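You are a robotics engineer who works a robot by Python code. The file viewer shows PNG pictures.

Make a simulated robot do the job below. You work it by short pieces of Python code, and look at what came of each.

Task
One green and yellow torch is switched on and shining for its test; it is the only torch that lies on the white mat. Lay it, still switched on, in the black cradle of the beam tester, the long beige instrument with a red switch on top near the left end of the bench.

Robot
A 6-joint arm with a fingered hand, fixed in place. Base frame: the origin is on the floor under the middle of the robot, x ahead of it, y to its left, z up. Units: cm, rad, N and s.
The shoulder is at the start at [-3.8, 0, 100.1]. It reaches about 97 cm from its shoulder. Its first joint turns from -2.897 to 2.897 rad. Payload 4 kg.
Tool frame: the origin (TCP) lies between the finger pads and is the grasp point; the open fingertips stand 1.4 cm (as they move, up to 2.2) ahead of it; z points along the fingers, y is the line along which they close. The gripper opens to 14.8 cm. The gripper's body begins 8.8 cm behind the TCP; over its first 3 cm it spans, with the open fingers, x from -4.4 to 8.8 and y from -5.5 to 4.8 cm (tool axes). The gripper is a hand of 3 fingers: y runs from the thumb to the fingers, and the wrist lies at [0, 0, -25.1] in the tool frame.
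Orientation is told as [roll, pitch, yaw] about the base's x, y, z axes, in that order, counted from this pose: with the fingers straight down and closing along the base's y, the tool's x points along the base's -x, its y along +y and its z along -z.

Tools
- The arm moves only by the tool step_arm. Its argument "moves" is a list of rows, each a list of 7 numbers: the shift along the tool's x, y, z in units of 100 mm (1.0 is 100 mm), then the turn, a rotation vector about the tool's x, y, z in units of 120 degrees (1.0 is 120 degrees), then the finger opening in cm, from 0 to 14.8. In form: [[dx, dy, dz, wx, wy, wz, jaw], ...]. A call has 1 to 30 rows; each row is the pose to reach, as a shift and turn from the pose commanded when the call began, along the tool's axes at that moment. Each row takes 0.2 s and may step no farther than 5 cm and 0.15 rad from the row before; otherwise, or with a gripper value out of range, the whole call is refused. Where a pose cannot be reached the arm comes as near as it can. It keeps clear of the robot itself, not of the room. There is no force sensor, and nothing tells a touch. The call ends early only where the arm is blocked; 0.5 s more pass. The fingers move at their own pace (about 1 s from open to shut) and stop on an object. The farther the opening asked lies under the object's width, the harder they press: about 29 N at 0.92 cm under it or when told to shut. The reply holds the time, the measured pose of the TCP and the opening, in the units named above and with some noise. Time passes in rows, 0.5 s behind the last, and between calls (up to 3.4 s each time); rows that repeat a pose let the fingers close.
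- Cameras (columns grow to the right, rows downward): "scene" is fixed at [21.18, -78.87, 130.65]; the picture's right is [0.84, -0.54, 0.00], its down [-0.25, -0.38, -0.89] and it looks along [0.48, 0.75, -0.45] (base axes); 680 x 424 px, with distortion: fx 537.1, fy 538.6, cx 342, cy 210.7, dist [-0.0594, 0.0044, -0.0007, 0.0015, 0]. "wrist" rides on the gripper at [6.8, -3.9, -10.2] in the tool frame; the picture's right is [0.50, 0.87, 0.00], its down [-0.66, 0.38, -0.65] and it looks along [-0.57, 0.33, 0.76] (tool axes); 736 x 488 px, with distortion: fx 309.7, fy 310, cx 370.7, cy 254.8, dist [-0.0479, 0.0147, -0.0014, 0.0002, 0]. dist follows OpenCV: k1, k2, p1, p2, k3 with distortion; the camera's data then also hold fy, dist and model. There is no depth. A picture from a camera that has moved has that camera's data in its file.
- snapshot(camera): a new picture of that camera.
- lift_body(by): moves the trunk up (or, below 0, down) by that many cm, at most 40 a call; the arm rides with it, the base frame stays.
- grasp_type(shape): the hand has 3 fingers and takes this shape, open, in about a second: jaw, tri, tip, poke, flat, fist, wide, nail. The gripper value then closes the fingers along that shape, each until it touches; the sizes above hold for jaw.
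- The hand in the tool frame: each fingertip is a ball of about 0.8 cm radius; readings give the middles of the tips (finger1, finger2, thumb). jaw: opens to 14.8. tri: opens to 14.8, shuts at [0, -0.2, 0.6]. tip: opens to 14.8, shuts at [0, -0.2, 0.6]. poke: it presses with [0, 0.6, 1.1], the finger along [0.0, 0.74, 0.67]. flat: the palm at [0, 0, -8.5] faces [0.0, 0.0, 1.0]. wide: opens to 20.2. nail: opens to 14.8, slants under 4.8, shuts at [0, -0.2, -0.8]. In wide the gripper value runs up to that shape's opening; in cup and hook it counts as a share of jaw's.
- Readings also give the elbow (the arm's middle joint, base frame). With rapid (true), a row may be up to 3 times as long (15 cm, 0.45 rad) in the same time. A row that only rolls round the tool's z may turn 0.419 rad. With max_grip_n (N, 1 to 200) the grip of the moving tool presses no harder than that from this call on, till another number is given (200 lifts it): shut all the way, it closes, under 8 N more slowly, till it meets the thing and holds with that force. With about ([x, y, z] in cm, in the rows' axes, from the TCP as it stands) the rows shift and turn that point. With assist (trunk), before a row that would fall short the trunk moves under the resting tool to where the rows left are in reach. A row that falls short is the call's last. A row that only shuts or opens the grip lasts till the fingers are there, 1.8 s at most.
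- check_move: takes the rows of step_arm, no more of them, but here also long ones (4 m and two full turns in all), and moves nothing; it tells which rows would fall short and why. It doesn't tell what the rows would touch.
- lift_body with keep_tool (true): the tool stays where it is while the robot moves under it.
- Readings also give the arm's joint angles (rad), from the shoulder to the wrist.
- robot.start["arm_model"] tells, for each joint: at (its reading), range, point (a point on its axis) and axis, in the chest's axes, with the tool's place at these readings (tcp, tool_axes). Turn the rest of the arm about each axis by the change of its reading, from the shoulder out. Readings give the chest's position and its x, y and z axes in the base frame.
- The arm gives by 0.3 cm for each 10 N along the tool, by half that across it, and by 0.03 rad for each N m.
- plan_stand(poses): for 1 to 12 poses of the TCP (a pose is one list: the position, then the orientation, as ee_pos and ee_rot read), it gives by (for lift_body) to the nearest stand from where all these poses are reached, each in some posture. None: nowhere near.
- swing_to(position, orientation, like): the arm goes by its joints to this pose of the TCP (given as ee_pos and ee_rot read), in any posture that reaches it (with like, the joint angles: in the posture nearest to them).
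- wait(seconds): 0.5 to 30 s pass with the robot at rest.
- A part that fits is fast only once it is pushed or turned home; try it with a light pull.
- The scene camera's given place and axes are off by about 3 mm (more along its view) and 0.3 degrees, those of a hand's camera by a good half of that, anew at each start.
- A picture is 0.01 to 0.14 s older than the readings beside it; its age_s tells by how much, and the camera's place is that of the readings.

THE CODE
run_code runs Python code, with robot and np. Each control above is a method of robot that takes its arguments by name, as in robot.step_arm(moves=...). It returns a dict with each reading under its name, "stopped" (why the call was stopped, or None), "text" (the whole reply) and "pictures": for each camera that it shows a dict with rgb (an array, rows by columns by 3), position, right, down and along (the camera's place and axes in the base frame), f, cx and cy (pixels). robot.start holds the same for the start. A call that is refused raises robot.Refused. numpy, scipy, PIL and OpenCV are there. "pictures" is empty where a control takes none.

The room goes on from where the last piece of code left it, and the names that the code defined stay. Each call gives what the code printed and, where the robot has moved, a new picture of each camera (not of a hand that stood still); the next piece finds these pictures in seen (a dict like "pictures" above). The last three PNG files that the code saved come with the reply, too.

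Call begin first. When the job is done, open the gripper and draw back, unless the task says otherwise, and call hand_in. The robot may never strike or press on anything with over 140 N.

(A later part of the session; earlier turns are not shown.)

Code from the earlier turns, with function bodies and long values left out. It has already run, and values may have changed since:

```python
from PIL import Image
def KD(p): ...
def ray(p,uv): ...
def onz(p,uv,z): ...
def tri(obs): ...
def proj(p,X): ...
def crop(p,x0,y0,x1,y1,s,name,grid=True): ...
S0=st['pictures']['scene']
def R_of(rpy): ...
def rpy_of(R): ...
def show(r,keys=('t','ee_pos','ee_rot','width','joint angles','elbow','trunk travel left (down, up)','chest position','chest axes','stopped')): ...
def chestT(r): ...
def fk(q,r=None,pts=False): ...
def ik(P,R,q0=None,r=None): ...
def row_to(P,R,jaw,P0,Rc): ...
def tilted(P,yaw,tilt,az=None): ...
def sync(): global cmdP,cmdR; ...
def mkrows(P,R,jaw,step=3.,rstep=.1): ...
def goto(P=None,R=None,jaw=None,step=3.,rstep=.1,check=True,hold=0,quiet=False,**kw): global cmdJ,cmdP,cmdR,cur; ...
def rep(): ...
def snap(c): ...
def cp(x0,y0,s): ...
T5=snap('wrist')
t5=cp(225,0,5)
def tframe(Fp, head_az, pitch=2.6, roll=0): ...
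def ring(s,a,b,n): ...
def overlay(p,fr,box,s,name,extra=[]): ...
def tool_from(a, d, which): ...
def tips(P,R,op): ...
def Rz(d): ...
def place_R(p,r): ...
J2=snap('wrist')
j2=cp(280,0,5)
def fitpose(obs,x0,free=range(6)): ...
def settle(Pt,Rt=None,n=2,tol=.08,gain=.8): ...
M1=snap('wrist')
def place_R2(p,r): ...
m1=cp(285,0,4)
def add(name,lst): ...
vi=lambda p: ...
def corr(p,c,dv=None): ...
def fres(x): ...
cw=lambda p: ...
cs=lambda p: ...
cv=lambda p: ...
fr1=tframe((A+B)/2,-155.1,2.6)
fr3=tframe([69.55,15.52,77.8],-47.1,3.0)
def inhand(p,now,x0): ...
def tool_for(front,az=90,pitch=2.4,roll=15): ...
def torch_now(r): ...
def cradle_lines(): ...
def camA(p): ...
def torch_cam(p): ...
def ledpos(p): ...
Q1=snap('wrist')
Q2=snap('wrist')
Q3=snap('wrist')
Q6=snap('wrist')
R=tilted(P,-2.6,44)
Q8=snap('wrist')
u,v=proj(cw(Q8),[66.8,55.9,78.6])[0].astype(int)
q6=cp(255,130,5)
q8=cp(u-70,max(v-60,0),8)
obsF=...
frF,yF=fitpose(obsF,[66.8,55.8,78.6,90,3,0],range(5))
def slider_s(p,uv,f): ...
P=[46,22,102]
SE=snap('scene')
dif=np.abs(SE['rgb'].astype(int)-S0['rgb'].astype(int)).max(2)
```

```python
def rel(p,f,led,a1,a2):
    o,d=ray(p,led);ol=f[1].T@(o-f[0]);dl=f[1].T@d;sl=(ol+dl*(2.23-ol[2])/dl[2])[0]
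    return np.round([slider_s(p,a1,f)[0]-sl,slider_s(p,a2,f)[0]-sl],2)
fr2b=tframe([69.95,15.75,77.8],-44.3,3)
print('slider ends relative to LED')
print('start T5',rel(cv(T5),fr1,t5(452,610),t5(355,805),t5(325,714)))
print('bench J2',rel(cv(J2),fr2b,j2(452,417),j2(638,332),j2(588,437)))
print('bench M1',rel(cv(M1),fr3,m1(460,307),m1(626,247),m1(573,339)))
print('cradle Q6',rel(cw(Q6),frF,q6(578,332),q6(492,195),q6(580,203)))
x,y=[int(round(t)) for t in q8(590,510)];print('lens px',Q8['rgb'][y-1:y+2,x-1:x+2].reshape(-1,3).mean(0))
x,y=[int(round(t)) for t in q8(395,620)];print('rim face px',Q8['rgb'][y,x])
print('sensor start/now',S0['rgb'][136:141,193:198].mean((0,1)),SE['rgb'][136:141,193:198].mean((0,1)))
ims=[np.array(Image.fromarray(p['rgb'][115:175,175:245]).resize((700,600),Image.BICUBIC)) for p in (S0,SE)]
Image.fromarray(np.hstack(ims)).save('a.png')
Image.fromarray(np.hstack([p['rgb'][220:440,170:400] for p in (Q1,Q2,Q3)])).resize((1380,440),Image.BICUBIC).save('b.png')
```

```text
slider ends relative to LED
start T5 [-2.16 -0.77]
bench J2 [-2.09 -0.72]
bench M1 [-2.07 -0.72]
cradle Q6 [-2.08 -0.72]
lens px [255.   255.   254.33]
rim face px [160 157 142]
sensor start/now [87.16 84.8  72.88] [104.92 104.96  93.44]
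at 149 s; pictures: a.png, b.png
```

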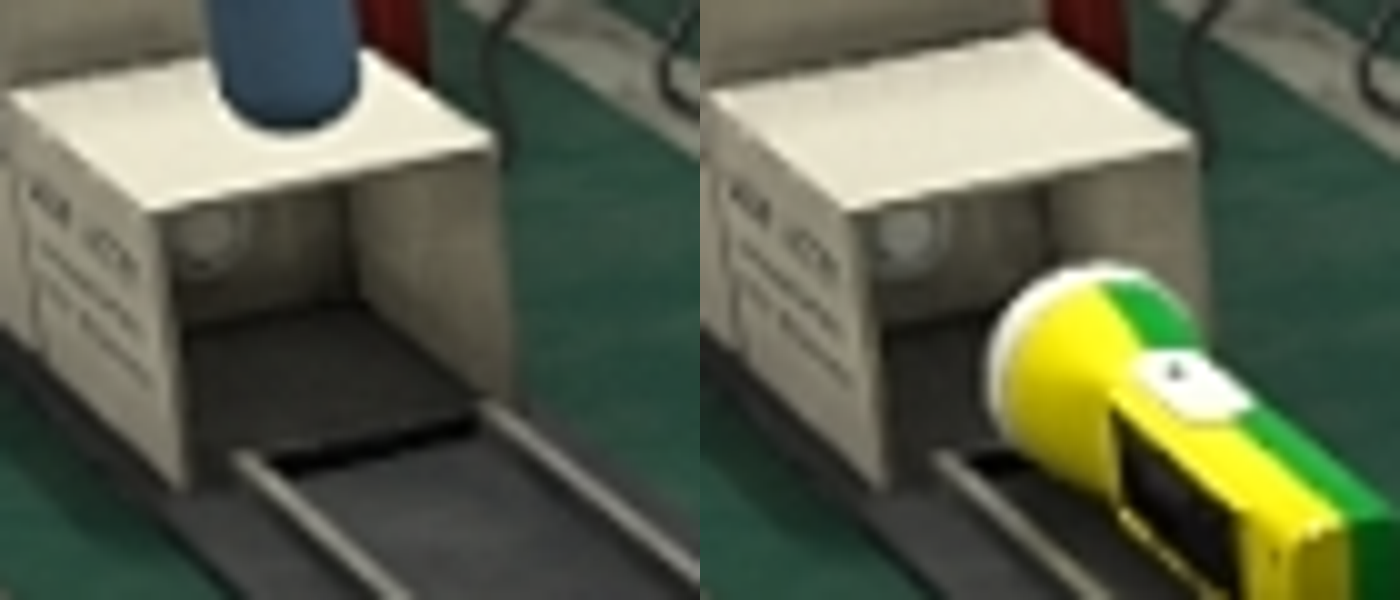

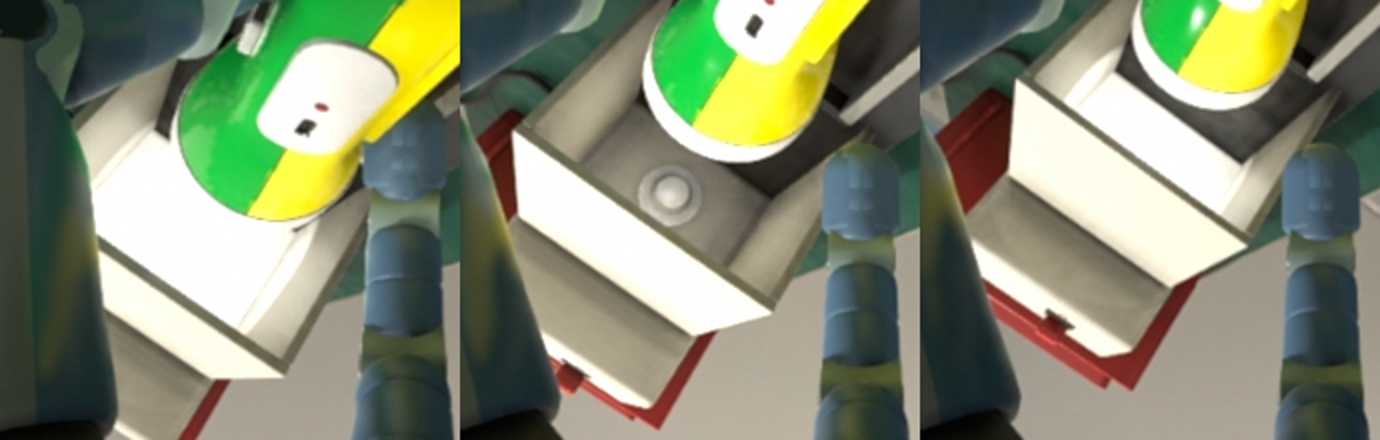

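Request:
hand_in()

```text
Handed in.
```

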